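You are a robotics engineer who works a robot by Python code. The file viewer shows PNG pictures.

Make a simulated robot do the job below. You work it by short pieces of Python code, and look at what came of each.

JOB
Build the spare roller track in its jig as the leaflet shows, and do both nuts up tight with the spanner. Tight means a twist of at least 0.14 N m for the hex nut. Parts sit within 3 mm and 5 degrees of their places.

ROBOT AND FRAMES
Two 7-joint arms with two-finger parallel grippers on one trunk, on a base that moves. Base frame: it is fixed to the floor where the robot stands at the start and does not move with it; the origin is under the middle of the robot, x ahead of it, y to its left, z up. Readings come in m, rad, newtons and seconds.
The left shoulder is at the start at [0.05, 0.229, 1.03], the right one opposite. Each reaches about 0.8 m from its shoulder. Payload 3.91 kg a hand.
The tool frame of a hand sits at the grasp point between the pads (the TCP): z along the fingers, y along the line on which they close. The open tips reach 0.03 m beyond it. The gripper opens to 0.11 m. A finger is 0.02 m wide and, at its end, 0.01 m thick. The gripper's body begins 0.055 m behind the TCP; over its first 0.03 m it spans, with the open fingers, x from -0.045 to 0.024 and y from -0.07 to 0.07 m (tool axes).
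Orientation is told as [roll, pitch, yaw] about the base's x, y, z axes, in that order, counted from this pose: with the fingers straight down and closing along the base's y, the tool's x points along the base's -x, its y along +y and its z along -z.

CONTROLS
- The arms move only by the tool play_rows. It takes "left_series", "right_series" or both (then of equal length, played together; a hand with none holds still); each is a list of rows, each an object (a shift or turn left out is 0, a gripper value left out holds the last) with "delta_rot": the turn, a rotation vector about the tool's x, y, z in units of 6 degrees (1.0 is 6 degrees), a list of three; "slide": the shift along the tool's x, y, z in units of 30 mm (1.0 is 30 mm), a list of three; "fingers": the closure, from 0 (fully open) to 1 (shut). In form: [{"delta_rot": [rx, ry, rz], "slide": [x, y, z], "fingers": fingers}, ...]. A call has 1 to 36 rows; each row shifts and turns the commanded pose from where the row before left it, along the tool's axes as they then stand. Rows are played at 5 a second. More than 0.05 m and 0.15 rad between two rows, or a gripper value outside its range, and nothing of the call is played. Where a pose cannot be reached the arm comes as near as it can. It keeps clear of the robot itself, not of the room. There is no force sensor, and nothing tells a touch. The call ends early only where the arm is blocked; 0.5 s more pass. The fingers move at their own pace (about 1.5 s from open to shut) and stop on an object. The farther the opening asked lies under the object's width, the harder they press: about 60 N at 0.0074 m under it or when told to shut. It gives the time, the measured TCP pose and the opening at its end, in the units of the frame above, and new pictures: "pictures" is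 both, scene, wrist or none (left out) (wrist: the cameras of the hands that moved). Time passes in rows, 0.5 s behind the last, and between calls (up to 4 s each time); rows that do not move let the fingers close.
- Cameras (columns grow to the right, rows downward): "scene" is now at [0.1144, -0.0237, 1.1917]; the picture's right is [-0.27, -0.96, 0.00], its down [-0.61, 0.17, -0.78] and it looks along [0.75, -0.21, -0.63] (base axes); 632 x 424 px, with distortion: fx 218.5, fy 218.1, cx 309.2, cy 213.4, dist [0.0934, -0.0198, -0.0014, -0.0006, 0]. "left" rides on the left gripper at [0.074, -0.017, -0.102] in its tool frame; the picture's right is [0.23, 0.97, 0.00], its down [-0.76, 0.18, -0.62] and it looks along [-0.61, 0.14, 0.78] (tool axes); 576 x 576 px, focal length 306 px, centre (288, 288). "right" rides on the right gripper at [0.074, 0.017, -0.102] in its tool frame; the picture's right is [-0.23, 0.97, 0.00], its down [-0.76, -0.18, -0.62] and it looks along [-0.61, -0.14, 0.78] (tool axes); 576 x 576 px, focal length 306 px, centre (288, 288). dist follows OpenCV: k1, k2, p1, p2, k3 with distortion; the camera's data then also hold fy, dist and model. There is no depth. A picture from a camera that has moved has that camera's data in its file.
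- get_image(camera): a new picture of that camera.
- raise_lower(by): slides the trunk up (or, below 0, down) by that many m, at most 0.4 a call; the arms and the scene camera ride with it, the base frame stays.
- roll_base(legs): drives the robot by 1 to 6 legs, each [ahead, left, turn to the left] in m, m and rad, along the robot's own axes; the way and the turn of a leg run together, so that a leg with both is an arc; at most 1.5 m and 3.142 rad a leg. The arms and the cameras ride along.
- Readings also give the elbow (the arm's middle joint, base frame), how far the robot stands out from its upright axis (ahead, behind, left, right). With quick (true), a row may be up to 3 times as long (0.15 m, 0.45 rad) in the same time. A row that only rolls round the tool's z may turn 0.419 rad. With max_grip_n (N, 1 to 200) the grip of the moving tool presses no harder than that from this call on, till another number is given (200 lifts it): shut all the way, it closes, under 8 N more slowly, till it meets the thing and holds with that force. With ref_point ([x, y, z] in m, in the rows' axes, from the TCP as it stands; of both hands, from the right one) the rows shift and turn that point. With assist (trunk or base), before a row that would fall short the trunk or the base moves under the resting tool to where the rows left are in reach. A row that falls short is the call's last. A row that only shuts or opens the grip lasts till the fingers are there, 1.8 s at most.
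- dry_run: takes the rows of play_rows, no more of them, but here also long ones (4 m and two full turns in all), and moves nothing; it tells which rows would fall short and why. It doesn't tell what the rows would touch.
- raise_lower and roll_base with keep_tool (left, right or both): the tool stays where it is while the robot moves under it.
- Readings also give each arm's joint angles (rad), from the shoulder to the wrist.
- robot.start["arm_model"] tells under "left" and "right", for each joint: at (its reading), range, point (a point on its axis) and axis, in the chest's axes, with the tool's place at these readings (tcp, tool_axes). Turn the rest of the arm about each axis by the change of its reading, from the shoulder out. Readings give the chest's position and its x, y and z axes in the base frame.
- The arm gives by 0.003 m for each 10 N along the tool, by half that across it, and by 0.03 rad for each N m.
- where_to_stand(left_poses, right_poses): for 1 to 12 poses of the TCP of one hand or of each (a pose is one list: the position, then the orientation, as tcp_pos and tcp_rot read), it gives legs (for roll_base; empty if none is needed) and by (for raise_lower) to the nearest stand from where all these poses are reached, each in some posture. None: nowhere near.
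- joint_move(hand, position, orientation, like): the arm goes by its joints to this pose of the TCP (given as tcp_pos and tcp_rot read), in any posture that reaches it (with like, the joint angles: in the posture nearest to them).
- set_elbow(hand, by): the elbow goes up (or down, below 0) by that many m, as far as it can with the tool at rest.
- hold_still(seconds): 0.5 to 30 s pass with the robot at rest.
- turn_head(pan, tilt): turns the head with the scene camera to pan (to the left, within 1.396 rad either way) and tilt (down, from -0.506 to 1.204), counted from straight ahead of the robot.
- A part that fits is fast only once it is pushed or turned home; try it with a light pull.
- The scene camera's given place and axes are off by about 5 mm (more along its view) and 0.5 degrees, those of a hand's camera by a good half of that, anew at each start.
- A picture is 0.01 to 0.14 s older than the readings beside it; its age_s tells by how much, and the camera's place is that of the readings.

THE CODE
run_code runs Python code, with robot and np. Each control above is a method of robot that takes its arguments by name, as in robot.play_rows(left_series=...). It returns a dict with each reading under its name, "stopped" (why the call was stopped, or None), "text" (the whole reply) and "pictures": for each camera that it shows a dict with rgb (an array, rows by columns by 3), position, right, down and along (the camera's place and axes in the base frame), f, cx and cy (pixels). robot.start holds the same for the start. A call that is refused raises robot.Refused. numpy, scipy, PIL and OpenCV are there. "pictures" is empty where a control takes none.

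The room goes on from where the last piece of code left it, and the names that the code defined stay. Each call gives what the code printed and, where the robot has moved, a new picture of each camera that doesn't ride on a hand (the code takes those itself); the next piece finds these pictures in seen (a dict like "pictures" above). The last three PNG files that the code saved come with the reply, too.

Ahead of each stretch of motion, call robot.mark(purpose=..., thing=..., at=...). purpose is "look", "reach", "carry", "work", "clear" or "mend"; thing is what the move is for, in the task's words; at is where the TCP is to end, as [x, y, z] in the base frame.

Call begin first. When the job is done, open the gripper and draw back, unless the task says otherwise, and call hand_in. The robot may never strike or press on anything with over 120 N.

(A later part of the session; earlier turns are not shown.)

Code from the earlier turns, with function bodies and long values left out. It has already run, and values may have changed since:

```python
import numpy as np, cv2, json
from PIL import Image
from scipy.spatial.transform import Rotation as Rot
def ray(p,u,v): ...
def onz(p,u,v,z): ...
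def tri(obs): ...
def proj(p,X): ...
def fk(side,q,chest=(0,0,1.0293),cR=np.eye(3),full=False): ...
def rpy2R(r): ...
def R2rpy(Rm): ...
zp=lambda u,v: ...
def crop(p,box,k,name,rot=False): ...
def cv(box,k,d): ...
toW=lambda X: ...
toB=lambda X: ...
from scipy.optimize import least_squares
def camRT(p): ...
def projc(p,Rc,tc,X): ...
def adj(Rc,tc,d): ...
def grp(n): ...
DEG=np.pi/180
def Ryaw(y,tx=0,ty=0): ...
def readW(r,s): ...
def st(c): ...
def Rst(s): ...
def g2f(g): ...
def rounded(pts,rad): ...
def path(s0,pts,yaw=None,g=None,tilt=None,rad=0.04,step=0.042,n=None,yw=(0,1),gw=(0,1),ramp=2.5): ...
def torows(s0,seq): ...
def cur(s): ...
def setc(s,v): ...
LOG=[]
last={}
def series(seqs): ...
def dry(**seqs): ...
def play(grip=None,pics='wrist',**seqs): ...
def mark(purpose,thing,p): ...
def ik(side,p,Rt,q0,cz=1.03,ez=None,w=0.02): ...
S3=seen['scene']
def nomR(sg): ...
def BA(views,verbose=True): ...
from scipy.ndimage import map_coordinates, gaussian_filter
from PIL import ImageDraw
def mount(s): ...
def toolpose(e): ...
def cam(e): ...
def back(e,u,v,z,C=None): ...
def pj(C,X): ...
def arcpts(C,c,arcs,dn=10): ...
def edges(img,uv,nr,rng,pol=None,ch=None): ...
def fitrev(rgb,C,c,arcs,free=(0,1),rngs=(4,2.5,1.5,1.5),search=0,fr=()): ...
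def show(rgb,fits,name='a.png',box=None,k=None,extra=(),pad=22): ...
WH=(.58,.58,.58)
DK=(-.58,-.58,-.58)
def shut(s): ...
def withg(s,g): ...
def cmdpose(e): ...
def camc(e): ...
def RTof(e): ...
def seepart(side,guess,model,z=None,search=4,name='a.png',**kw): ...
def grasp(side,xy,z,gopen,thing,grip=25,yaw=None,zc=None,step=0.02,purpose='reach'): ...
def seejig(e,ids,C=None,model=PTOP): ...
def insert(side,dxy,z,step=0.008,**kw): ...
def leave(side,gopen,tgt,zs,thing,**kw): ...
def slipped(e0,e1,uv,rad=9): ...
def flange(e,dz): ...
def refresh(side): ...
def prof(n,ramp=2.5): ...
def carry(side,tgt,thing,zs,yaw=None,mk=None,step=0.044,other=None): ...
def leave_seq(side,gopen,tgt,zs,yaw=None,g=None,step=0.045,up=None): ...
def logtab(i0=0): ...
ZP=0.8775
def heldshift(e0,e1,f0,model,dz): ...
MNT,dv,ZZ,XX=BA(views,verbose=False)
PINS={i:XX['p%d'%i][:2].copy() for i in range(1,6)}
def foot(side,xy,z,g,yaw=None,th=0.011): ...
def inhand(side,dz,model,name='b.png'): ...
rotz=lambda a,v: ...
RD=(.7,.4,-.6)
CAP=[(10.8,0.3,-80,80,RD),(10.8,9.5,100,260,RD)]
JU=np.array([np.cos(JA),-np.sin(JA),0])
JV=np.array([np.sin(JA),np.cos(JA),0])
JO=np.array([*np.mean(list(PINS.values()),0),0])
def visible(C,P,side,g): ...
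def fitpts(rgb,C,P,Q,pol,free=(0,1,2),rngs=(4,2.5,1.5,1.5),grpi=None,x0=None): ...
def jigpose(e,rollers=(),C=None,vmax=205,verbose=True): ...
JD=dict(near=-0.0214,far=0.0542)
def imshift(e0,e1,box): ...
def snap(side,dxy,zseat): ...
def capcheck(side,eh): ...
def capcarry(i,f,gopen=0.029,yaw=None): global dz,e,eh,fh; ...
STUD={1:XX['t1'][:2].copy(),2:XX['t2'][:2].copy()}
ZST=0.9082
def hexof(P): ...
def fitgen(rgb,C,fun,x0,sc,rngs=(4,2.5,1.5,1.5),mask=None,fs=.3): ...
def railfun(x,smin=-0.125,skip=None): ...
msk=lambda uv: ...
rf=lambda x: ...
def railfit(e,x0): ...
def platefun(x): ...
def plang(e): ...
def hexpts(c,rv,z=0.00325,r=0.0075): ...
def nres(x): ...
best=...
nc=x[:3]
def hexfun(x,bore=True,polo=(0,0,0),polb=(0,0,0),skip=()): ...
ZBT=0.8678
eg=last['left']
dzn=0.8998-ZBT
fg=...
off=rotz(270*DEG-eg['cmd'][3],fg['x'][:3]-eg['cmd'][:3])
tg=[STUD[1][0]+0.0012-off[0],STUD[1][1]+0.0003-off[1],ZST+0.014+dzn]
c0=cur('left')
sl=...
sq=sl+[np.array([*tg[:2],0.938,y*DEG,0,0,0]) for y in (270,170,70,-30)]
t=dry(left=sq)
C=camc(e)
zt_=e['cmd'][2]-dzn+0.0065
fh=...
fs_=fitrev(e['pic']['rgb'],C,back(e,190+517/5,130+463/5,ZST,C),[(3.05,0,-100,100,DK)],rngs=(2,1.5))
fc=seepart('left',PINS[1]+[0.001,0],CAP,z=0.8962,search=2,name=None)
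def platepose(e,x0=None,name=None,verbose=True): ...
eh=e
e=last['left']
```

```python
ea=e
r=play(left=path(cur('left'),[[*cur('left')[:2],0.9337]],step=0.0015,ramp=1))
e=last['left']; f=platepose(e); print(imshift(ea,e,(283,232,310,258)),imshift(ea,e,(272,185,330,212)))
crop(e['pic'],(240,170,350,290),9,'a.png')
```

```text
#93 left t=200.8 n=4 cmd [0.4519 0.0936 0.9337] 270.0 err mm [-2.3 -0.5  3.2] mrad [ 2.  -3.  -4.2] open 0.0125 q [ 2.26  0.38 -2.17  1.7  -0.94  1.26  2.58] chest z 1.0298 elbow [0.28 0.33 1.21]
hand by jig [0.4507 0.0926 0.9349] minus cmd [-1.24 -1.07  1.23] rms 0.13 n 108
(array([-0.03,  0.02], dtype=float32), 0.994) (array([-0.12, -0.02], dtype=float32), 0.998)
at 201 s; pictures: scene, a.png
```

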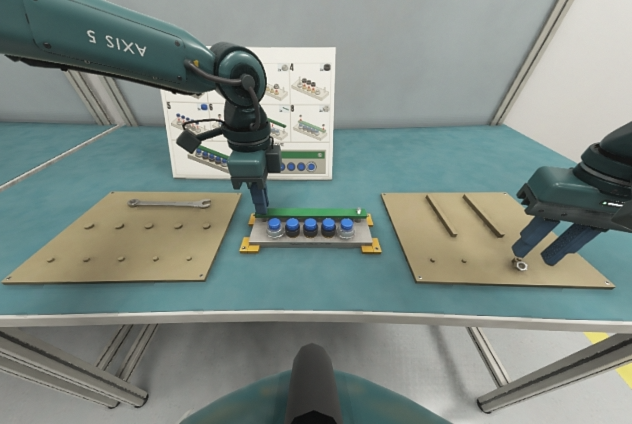

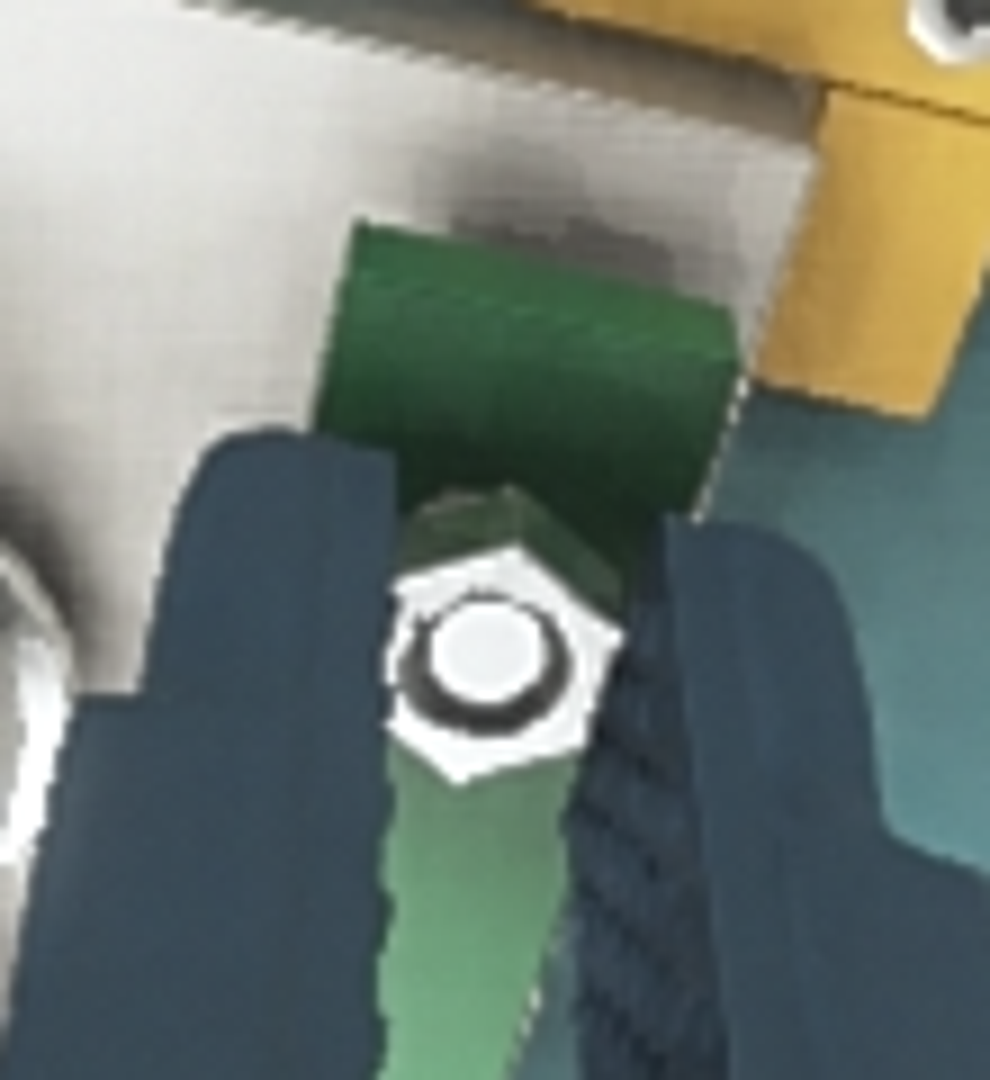

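```python
def torows(s0,seq):
    rows=[];a=s0
    for b in seq:
        Ra,Rb=Rst(a),Rst(b)
        rows.append(dict(slide=[round(float(x),7)+0.0 for x in Ra.T@(b[:3]-a[:3])/0.03],delta_rot=[round(float(x),7)+0.0 for x in Rot.from_matrix(Ra.T@Rb).as_rotvec()/(6*DEG)],fingers=g2f(b[6]))); a=b
    return rows
def roll(s0,dyaw,mx=0.41,ramp=2):
    n=1
    while True:
        u=prof(n,ramp)
        if np.abs(np.diff(np.r_[0,u])*dyaw).max()<=mx: break
        n+=1
    out=[]
    for t in u: v=s0.copy(); v[3]+=dyaw*t; out.append(v)
    return out
def shift(s0,d):
    v=s0.copy(); v[:3]+=d; return [v]
sl=shift(cur('left'),[0,0,0.0015]); sl+=roll(sl[-1],-300*DEG,mx=0.33)
mark('work','hex nut',sl[-1]); r=play(left=sl)
e=last['left']; f=platepose(e,name='b.png')
crop(e['pic'],(240,170,350,290),9,'a.png')
```

```text
#94 left t=205.0 n=19 cmd [0.4519 0.0936 0.9352] -30.0 err mm [-2.  -0.1 -0.2] mrad [ 2.6 -1.5 -3.4] open 0.0125 q [ 1.83  0.51 -1.61  1.7  -1.34  1.63 -2.48] chest z 1.0312 elbow [0.32 0.37 1.1 ]
hand by jig [0.452  0.0933 0.9335] minus cmd [ 0.04 -0.31 -1.68] rms 0.16 n 219
box (-17, 66, 349, 280) k 3
at 205 s; pictures: scene, b.png, a.png
```

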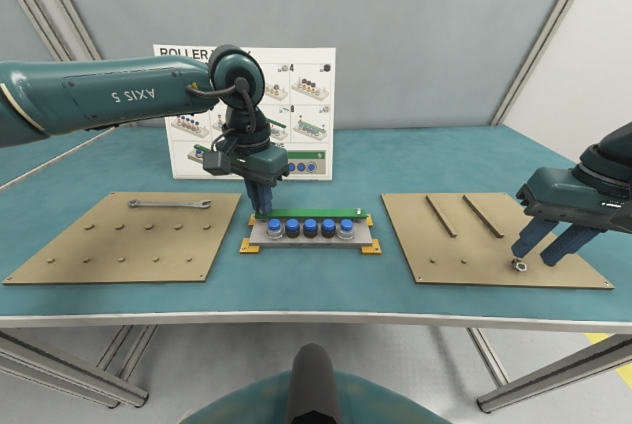

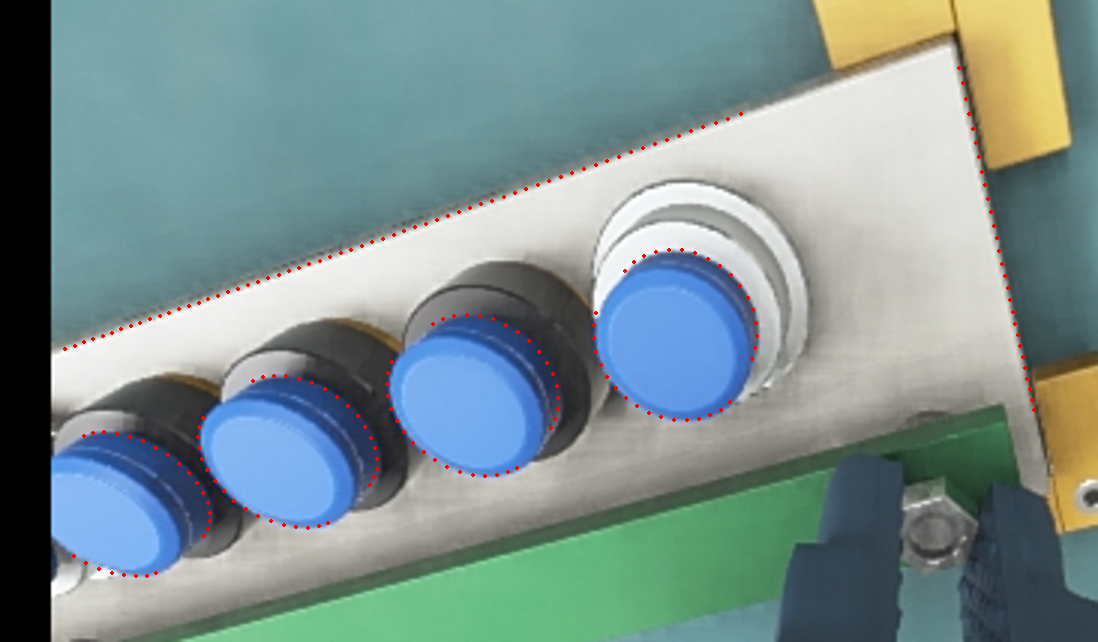

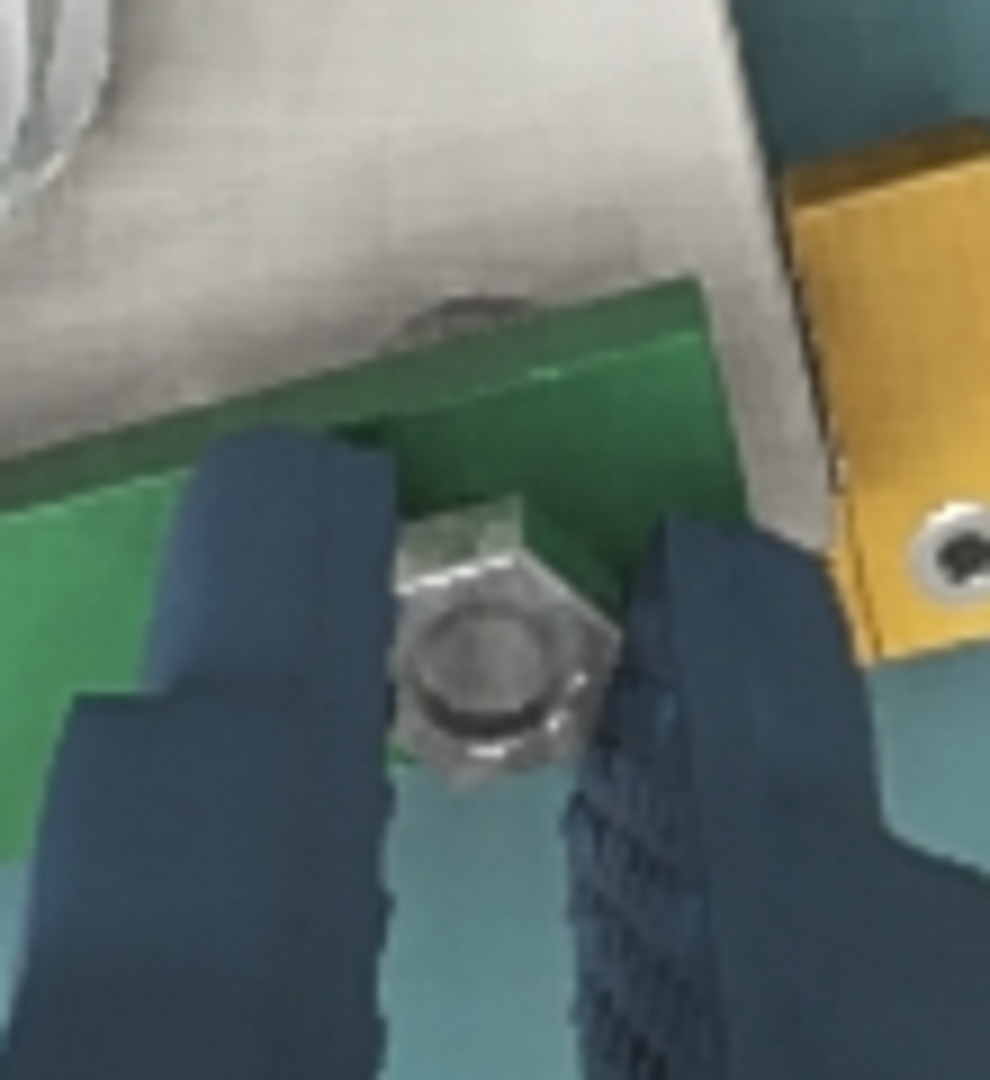

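```python
def stroke_seq(side,ang,xy,zgrip,dzs,gopen=0.0195,back_=None):
    c0=cur(side); sl=withg(c0,gopen)
    b=roll(sl[-1],(ang if back_ is None else back_),mx=0.41,ramp=2)
    for v in b: v[:3]=[xy[0],xy[1],zgrip]
    sl+=b; sl+=shut(sl[-1])
    b=roll(sl[-1],-ang,mx=0.41,ramp=2)
    for v in b: v[2]=zgrip-dzs
    return sl+b
def nutlook(side,name='a.png'):
    e=last[side]; f=platepose(e); crop(e['pic'],(240,170,350,290),8,name); return f
sq=stroke_seq('left',300*DEG,[0.4518,0.0942],0.9352,0.0008); print(len(sq),np.round(np.diff([cur('left')[3]]+[v[3] for v in sq]),2))
ea=last['left']; mark('work','hex nut',sq[-1]); r=play(left=sq,grip=5)
f=nutlook('left'); e=last['left']
print(imshift(ea,e,(283,228,310,258)),imshift(ea,e,(272,190,330,215)))
```

```text
32 [ 0.   0.1  0.3  0.4  0.4  0.4  0.4  0.4  0.4  0.4  0.4  0.4  0.4  0.4  0.3  0.1  0.  -0.1 -0.3 -0.4 -0.4 -0.4 -0.4 -0.4 -0.4 -0.4 -0.4 -0.4 -0.4 -0.4 -0.3
 -0.1]
#95 left t=213.0 n=32 cmd [0.4518 0.0942 0.9344] -30.0 err mm [-1.6 -1.3 -1.3] mrad [1.5 2.6 1.6] open 0.0126 q [ 1.83  0.51 -1.6   1.7  -1.34  1.64 -2.48] chest z 1.0292 elbow [0.32 0.36 1.1 ]
hand by jig [0.4517 0.0936 0.9327] minus cmd [-0.09 -0.64 -1.69] rms 0.21 n 218
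(array([-0.13,  0.3 ], dtype=float32), 0.924) (array([0.36, 1.09], dtype=float32), 0.984)
at 213 s; pictures: scene, a.png
```

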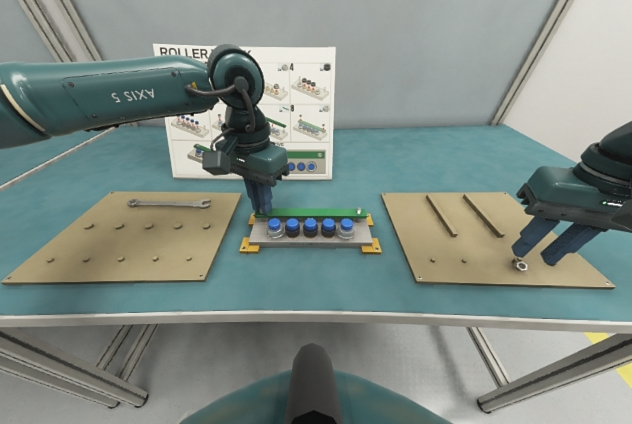

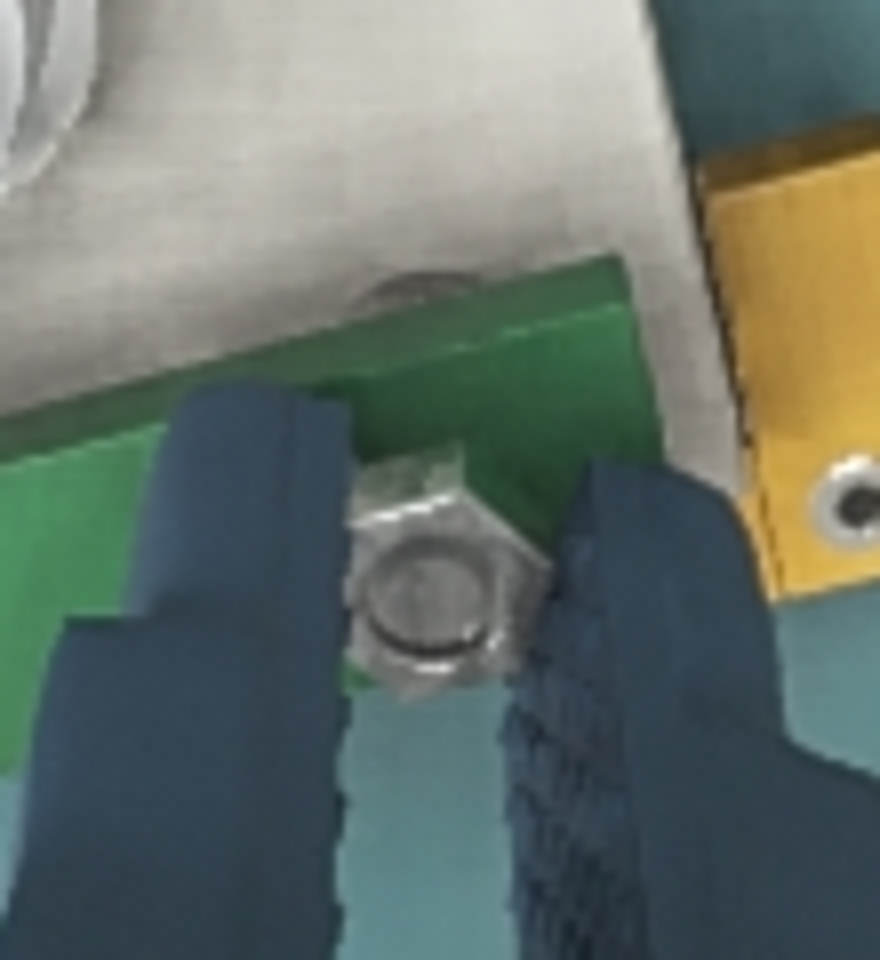

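```python
def gapinfo(side,eref):
    e=last[side]; a=imshift(eref,e,(283,228,310,258)); b=imshift(eref,e,(272,190,330,215)); print('nut in hand',a,'rail',b,'nut vs rail px',np.round(b[0]-a[0],2))
sq=stroke_seq('left',300*DEG,[0.4518,0.0942],0.9342,0.0008)
r=play(left=sq,grip=5)
f=nutlook('left'); gapinfo('left',LOG[94])
```

```text
#96 left t=221.1 n=32 cmd [0.4518 0.0942 0.9334] -30.0 err mm [-2.5  0.2 -0.2] mrad [-1.7  1.  -1.4] open 0.0126 q [ 1.83  0.52 -1.61  1.7  -1.34  1.63 -2.48] chest z 1.0303 elbow [0.32 0.37 1.1 ]
hand by jig [0.4514 0.0937 0.9313] minus cmd [-0.37 -0.51 -2.15] rms 0.17 n 218
nut in hand (array([-0.18,  1.46], dtype=float32), 0.796) rail (array([0.35, 2.71], dtype=float32), 0.978) nut vs rail px [0.53 1.25]
at 221 s; pictures: scene, a.png
```

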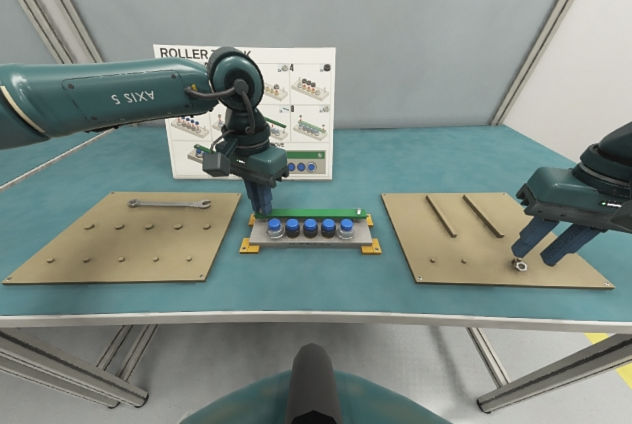

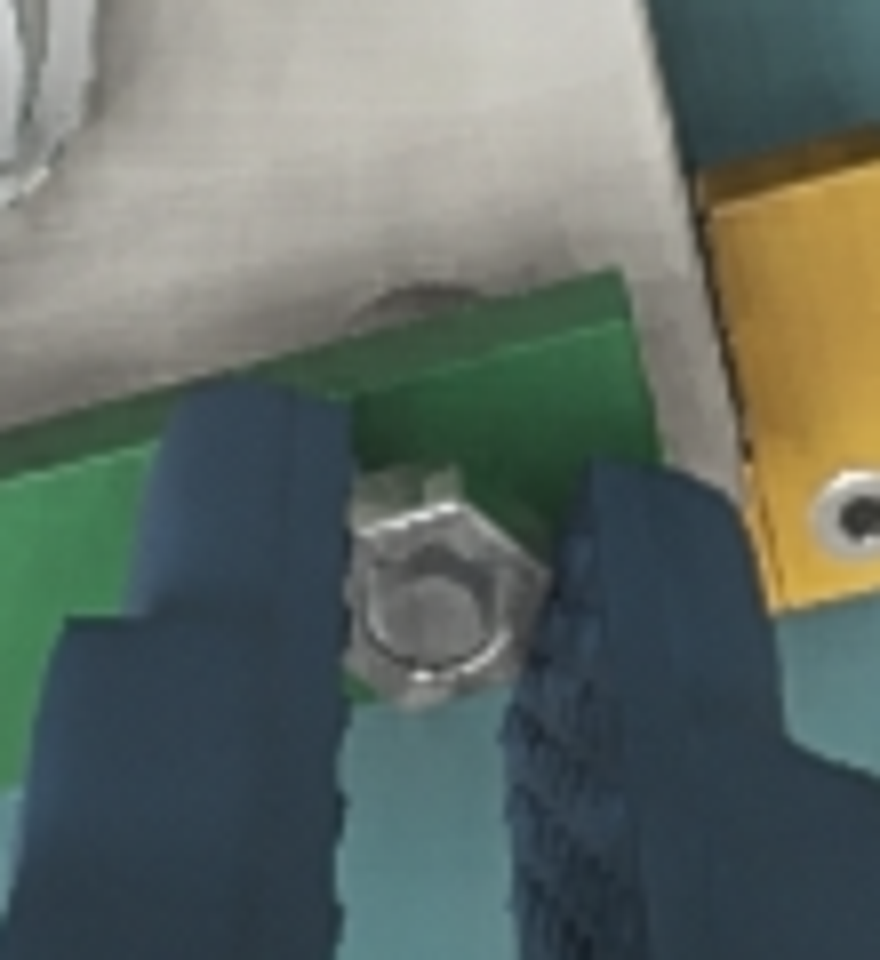

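```python
def strip(ids,box=(268,196,328,266),k=8,name='a.png',gain=1.6):
    ims=[np.clip(np.array(Image.fromarray(LOG[i]['pic']['rgb']).crop(box).resize(((box[2]-box[0])*k,(box[3]-box[1])*k),Image.BICUBIC)).astype(float)*gain,0,255).astype(np.uint8) for i in ids]
    Image.fromarray(np.hstack(ims)).save(name)
strip((94,95,96))
for i in (95,96):
    for bx in ((285,228,306,238),(300,200,325,215),(268,205,300,216),(335,225,355,245),(240,120,300,190)): print(i,bx,imshift(LOG[94],LOG[i],bx))
```

```text
95 (285, 228, 306, 238) (array([0.11, 0.18], dtype=float32), 0.974)
95 (300, 200, 325, 215) (array([0.17, 1.19], dtype=float32), 0.948)
95 (268, 205, 300, 216) (array([1.14, 0.76], dtype=float32), 0.986)
95 (335, 225, 355, 245) (array([0.2, 1.5], dtype=float32), 0.902)
95 (240, 120, 300, 190) (array([0.03, 0.69], dtype=float32), 0.995)
96 (285, 228, 306, 238) (array([-0.14,  1.34], dtype=float32), 0.93)
96 (300, 200, 325, 215) (array([-0.1 ,  2.87], dtype=float32), 0.971)
96 (268, 205, 300, 216) (array([3.91, 1.58], dtype=float32), 0.976)
Traceback (most recent call last):
  File "code96", line 7, in <module>
    for bx in ((285,228,306,238),(300,200,325,215),(268,205,300,216),(335,225,355,245),(240,120,300,190)): print(i,bx,imshift(LOG[94],LOG[i],bx))
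                                                                                                                      ~~~~~~~^^^^^^^^^^^^^^^^^^^
  File "code62", line 7, in imshift
    W=np.eye(2,3,dtype=np.float32); cc,W=cv2.findTransformECC(a,b,W,cv2.MOTION_TRANSLATION,(3,100,1e-6),None,3); return np.round(W[:,2],2),round(cc,3)
                                         ~~~~~~~~~~~~~~~~~~~~^^^^^^^^^^^^^^^^^^^^^^^^^^^^^^^^^^^^^^^^^^^^^^^^^^
cv2.error: OpenCV(4.12.0) /io/opencv/modules/video/src/ecc.cpp:574: error: (-7:Iterations do not converge) NaN encountered. in function 'findTransformECC'
at 221 s; pictures: a.png
```

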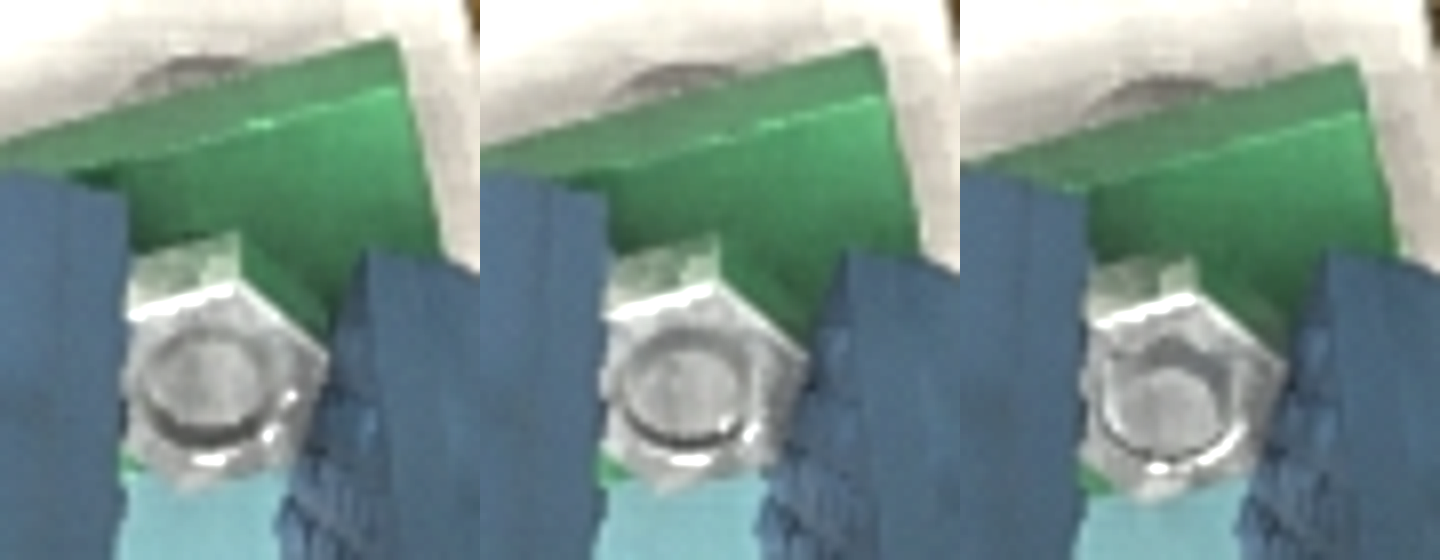

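```python
sq=stroke_seq('left',300*DEG,[0.4518,0.0942],0.9334,0.0008)
r=play(left=sq,grip=5)
f=platepose(last['left']); strip((95,96,97))
for bx in ((285,228,306,238),(300,200,325,215)): print(bx,imshift(LOG[96],LOG[97],bx))
```

```text
#97 left t=229.3 n=32 cmd [0.4518 0.0942 0.9326] -30.0 err mm [-2.1  1.  -0.3] mrad [-1.9 -1.2 -2.4] open 0.0128 q [ 1.82  0.52 -1.6   1.71 -1.35  1.63 -2.47] chest z 1.0324 elbow [0.32 0.37 1.1 ]
hand by jig [0.4513 0.0938 0.9304] minus cmd [-0.49 -0.45 -2.19] rms 0.2 n 218
(285, 228, 306, 238) (array([ 0.22, -0.32], dtype=float32), 0.978)
(300, 200, 325, 215) (array([-0.2,  0.5], dtype=float32), 0.986)
at 229 s; pictures: scene, a.png
```

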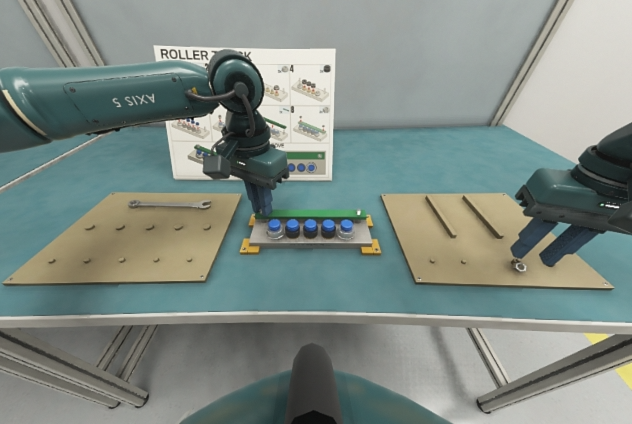

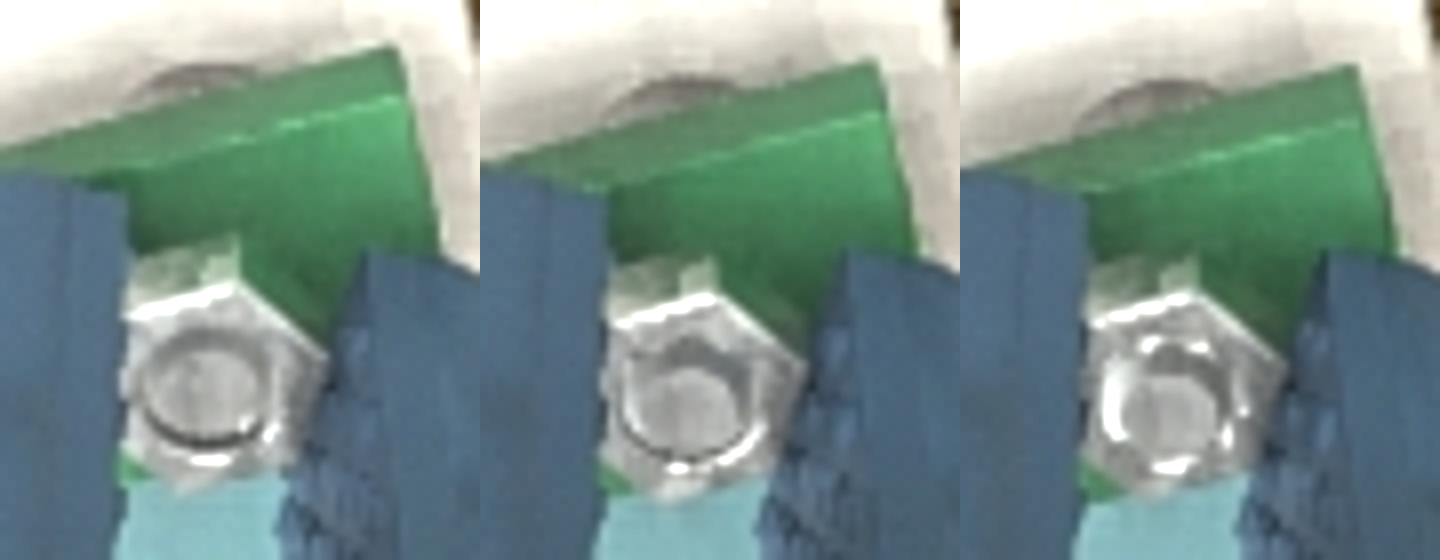

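```python
def hexangle(e,zn=None):
    C=camc(e); z=e['cmd'][2]-dzn+0.0065 if zn is None else zn; best=None
    img=gaussian_filter(e['pic']['rgb'].astype(float),(.5,.5,0)); out=[]
    for da in np.arange(-30,30,3):
        for dx in np.arange(-1.2,1.3,.4):
            for dy in np.arange(-1.2,1.3,.4):
                x=[e['cmd'][0]+dx*1e-3,e['cmd'][1]+dy*1e-3,z,e['cmd'][3]+da*DEG,0.0064,0.004]; P,Q,_=hexfun(x,bore=False); uv=pj(C,P); nr=pj(C,Q)-uv; nr/=np.linalg.norm(nr,axis=1)[:,None]
                out.append((np.minimum(edges(img,uv,nr,.5)[1],50).mean(),da,dx,dy))
    out.sort(reverse=True); print('hex vs fingers',np.round(out[0],1)); return out[0]
def partturn(side,xy,zgrip,first=100*DEG,back_=300*DEG):
    sq=stroke_seq(side,first,xy,zgrip,0.0003,back_=back_); return play(grip=5,**{side:sq})
r=partturn('left',[0.4518,0.0942],0.9327); hexangle(last['left']); strip((97,98),k=10,gain=1.2)
```

```text
#98 left t=235.7 n=24 cmd [0.4518 0.0942 0.9324] 170.0 err mm [-2.3  1.  -0.1] mrad [-2.   0.3  0.9] open 0.0125 q [ 2.05  0.48 -1.89  1.7  -1.16  1.43  0.96] chest z 1.0313 elbow [0.31 0.36 1.15]
hex vs fingers [44.3  3.   0.4 -0.4]
at 236 s; pictures: scene, a.png
```

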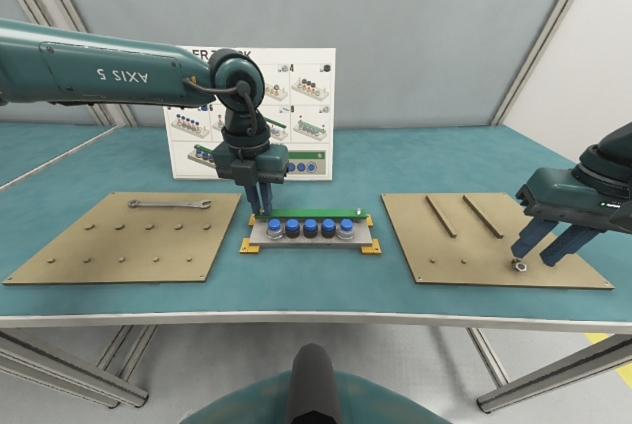

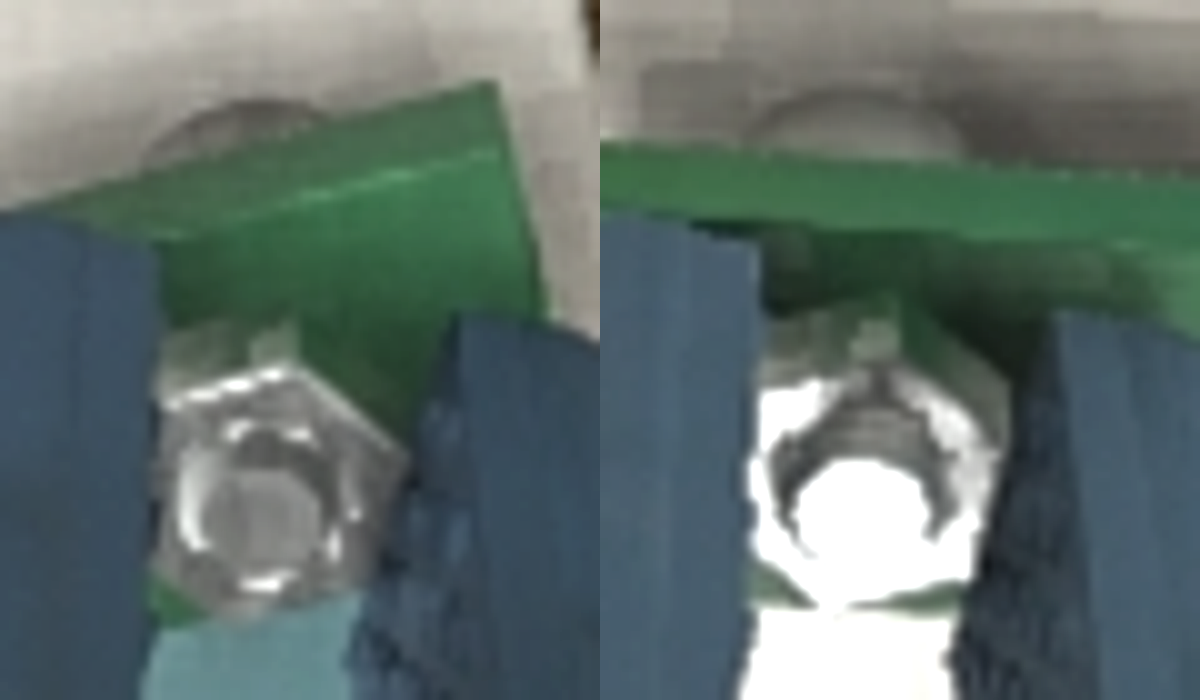

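```python
def goon(side,ang=100*DEG,dzs=0.0003):
    b=roll(cur(side),-ang,mx=0.41,ramp=2)
    for v in b: v[2]-=dzs
    return play(**{side:b})
ids=[]
for k in range(2):
    r=goon('left'); h=hexangle(last['left']); ids.append(last['left']['i'])
    if last['left']['open']>0.0131 or abs(h[1])>7: break
strip(ids,k=10,gain=1.2)
```

```text
#99 left t=237.4 n=7 cmd [0.4518 0.0942 0.9321] 70.0 err mm [-2.   1.1  0. ] mrad [-3.2 -3.1  1.3] open 0.0129 q [ 1.92  0.51 -1.72  1.7  -1.27  1.55 -0.75] chest z 1.0295 elbow [0.32 0.36 1.12]
hex vs fingers [31.5  6.   0.  -0.4]
#100 left t=239.2 n=7 cmd [0.4518 0.0942 0.9318] -30.0 err mm [-2.   0.9  0.3] mrad [-0.4  1.4  0.6] open 0.0142 q [ 1.81  0.52 -1.59  1.7  -1.35  1.64 -2.47] chest z 1.0296 elbow [0.32 0.37 1.09]
hex vs fingers [30.8 24.   0.   0.4]
at 239 s; pictures: scene, a.png
```

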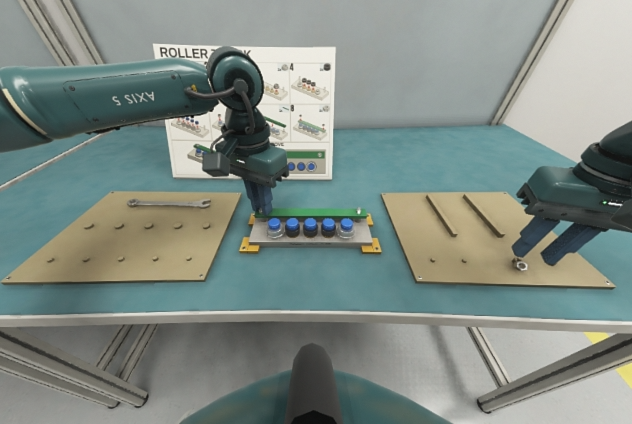

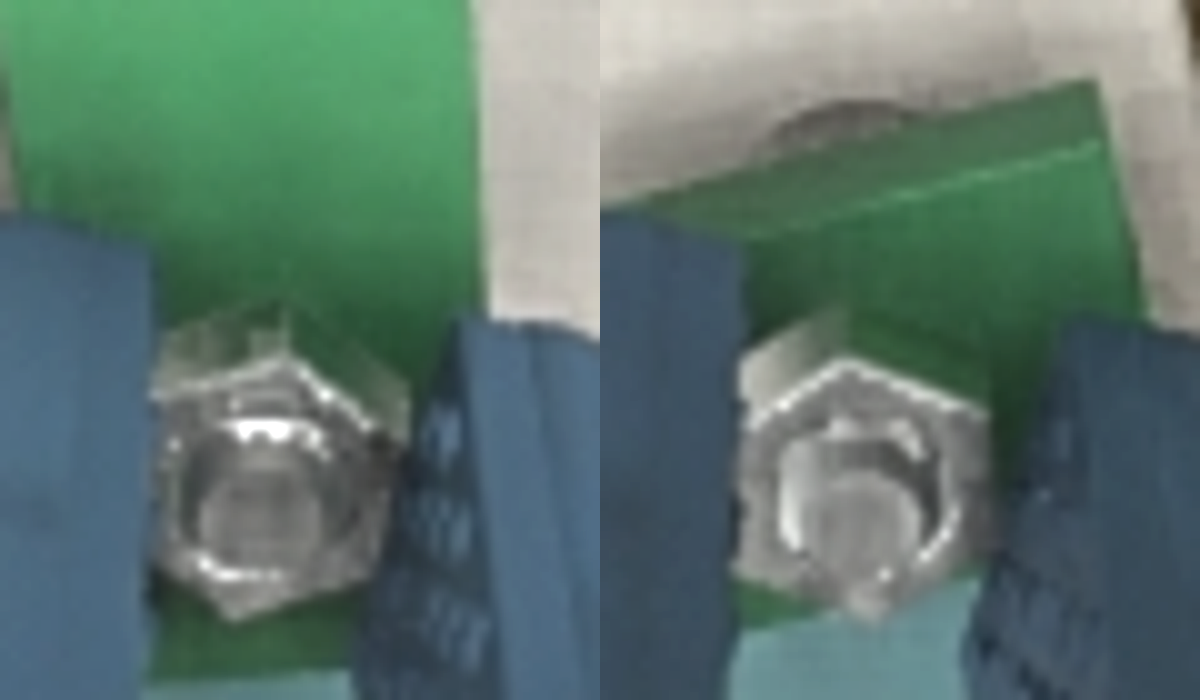

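```python
def topview(e,cx,cy,z,wx,wy,ppm=10,C=None,grid=True):
    # picture of the plane z: +x up, +y to the left
    xs=cx+(wx/2-(np.arange(int(wx*1e3*ppm))+.5)/ppm*1e-3); ys=cy+(wy/2-(np.arange(int(wy*1e3*ppm))+.5)/ppm*1e-3)
    X,Y=np.meshgrid(xs,ys,indexing='ij'); uv=pj(C or camc(e),np.stack([X.ravel(),Y.ravel(),np.full(X.size,z)],1)).reshape(*X.shape,2).astype(np.float32)-.5
    im=Image.fromarray(cv2.remap(e['pic']['rgb'],uv[...,0],uv[...,1],cv2.INTER_CUBIC)); d=ImageDraw.Draw(im)
    if grid:
        for x in np.arange(np.ceil(xs[-1]*100)/100,xs[0],0.01): v=(xs[0]-x)*1e3*ppm; d.line([0,v,12,v],fill=(255,0,0)); d.text((14,v-5),'%.2f'%x,fill=(255,0,0))
        for y in np.arange(np.ceil(ys[-1]*100)/100,ys[0],0.01): u=(ys[0]-y)*1e3*ppm; d.line([u,0,u,12],fill=(255,0,0)); d.text((u-10,14),'%.2f'%y,fill=(255,0,0))
    return np.array(im)
Image.fromarray(np.vstack([topview(LOG[i],0.512,0.31,ZBT+0.005,0.045,0.2,8) for i in (5,75,15)])).save('a.png')
for uv in ((172,179),(332,181)): print(back(None,*uv,0.8625,None) if False else toW(onz(S3,*uv,0.8625)))
```

```text
[0.6259 0.3632 0.8625]
[ 0.6217 -0.0619  0.8625]
at 239 s; pictures: a.png
```

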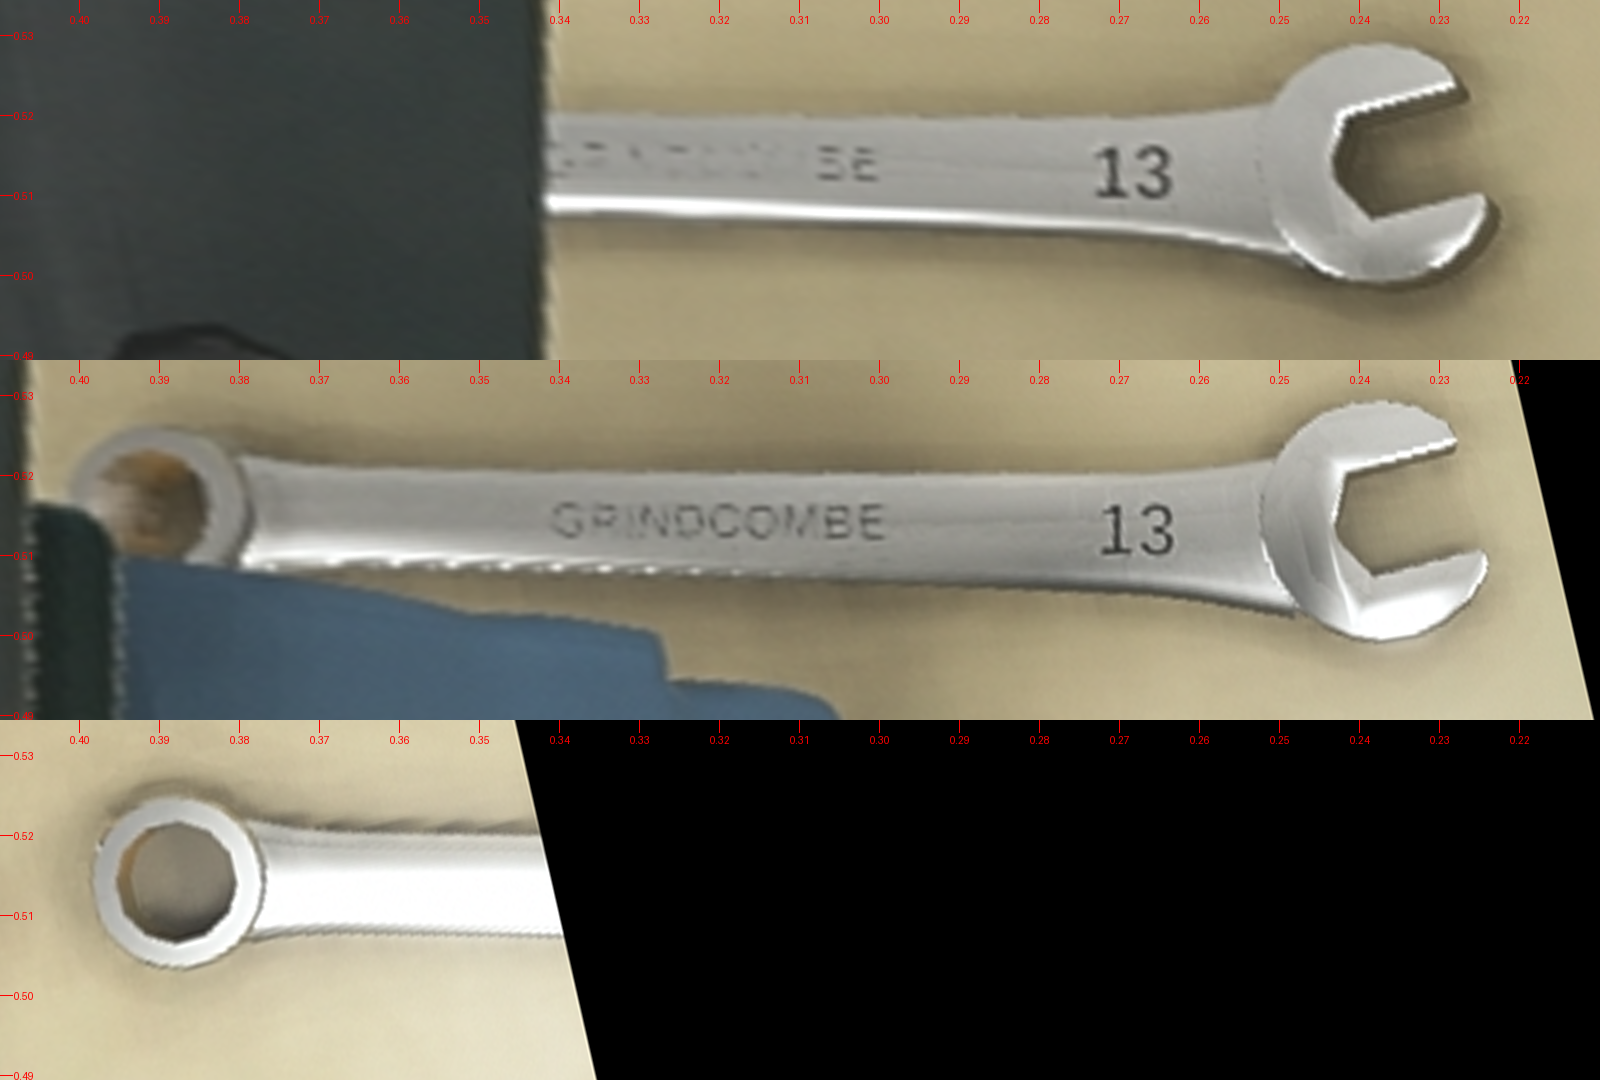

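```python
tg=[0.5142,0.302,0.932]
r=leave('left',0.022,tg,0.968,'spanner',yaw=89.2*DEG,g=0.024,up=0.014)
Image.fromarray(topview(last['left'],0.512,0.29,ZBT+0.0055,0.06,0.16,10)).save('a.png')
s=robot.get_image(camera='scene')['pictures']['scene']; crop(s,(230,185,390,265),8,'b.png')
```

```text
#101 left t=244.5 n=24 cmd [0.5142 0.302  0.932 ] 89.2 err mm [-2.3  0.1  0.6] mrad [3.  2.  0.2] open 0.0229 q [ 1.9   0.87 -1.77  1.48 -1.37  1.65 -0.99] chest z 1.0295 elbow [0.25 0.45 1.1 ]
at 244 s; pictures: scene, a.png, b.png
```

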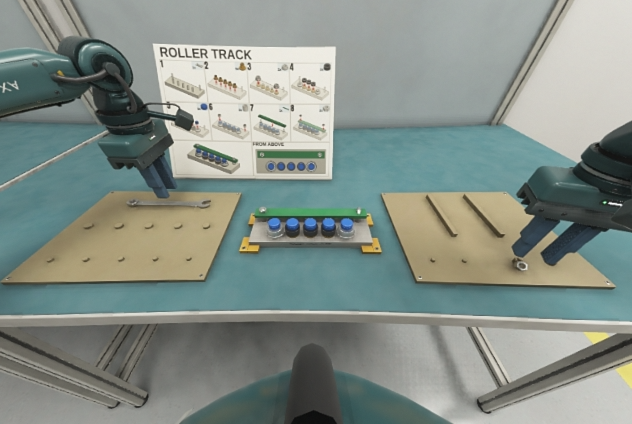

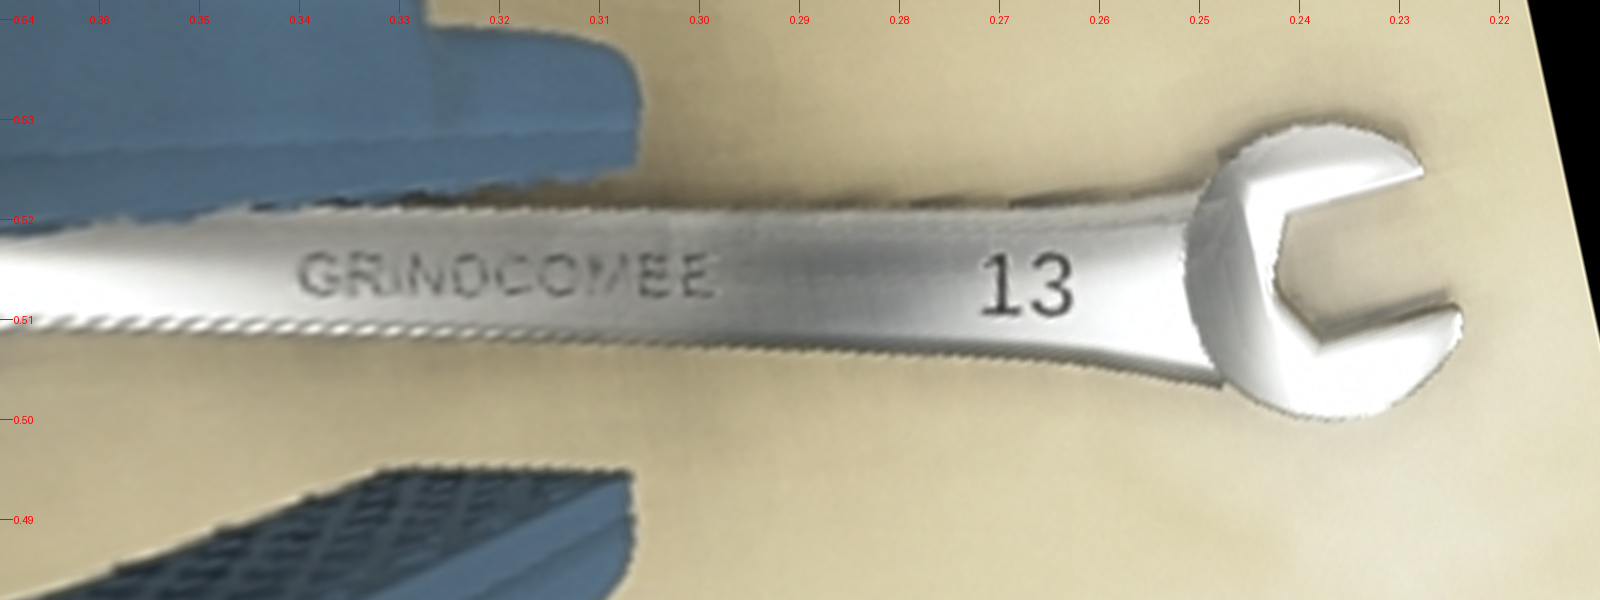

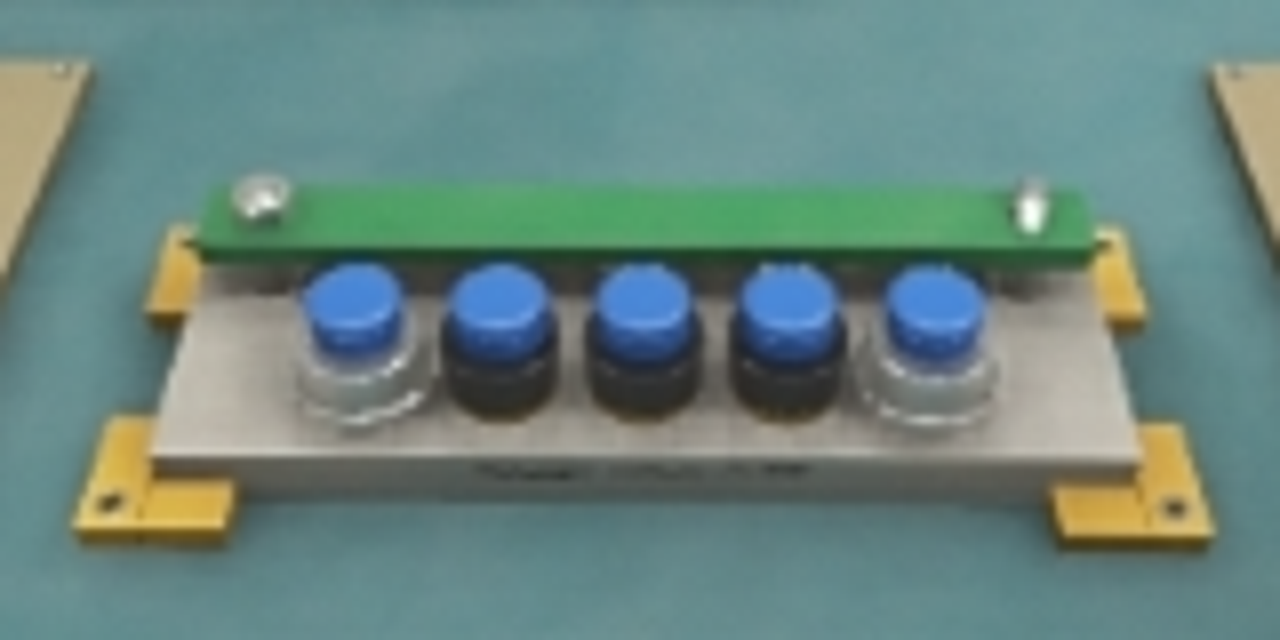

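```python
e=refresh('right'); C=camc(e)
ob=np.array([(538,345),(640,377),(657,492),(570,565),(473,523),(457,412)])/8+[219,161]
s=least_squares(lambda d:(lambda uv:(uv[np.linalg.norm(ob[:,None]-uv[None],axis=2).argmin(1)]-ob).ravel())(pj(camc(LOG[88]),hexpts(nc+[d[0],d[1],0],best.x[3:6]))),[0,0],x_scale=1e-3); print(s.x,np.abs(s.fun).max())
f=fitgen(e['pic']['rgb'],C,lambda d:(lambda P:(P,P+1e-4*(P-P.mean(0))/0.004,[WH]*len(P)))(nc+[d[0],d[1],0]+Rot.from_rotvec(best.x[3:6]).apply([[0.0042*np.cos(t),0.0042*np.sin(t),0.00325] for t in np.arange(0,360,15)*DEG])),s.x,[1e-3,1e-3]); print(f['x'],f['w'])
assert np.abs(f['x']-s.x).max()<0.0007 and f['w']>0.7
gp=nc[:2]+s.x
r=grasp('right',gp,0.8995,0.020,'hex nut',grip=6)
crop(last['right']['pic'],(250,190,330,290),8,'b.png')
assert 0.0115<last['right']['open']<0.014
xt=Ryaw(cur('right')[3])[:,0]
sl=path(cur('right'),[cur('right')[:3]+xt*0.009+[0,0,0.0002]],step=0.004,ramp=1.5); sl+=withg(sl[-1],0.0175)
mark('work','hex nut',sl[-1]); r=play(right=sl)
crop(last['right']['pic'],(250,190,330,290),10,'a.png')
```

```text
#102 right rest err mm [2.9 1.2 2.6] [ 0.9 -0.9 -3. ] age 0.041 0.019
[-0.0005 -0.0008] 0.3863676337048787
[-0.0011 -0.0009] 1.0
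#103 right t=246.8 n=3 cmd [ 0.3391 -0.3352  0.8995] -20.9 err mm [0.5 2.1 2.1] mrad [ 1.9 -0.7 -3.5] open 0.0131 q [ 1.95  1.41 -1.75  2.19 -1.41  1.69 -1.99] chest z 1.0295 elbow [ 0.12 -0.53  1.05]
#104 right t=248.5 n=5 cmd [ 0.3307 -0.332   0.8997] -20.9 err mm [0.4 1.8 1.1] mrad [-0.7 -1.9 -3.5] open 0.0178 q [ 1.95  1.42 -1.74  2.22 -1.4   1.7  -1.96] chest z 1.0295 elbow [ 0.11 -0.53  1.05]
at 249 s; pictures: scene, b.png, a.png
```

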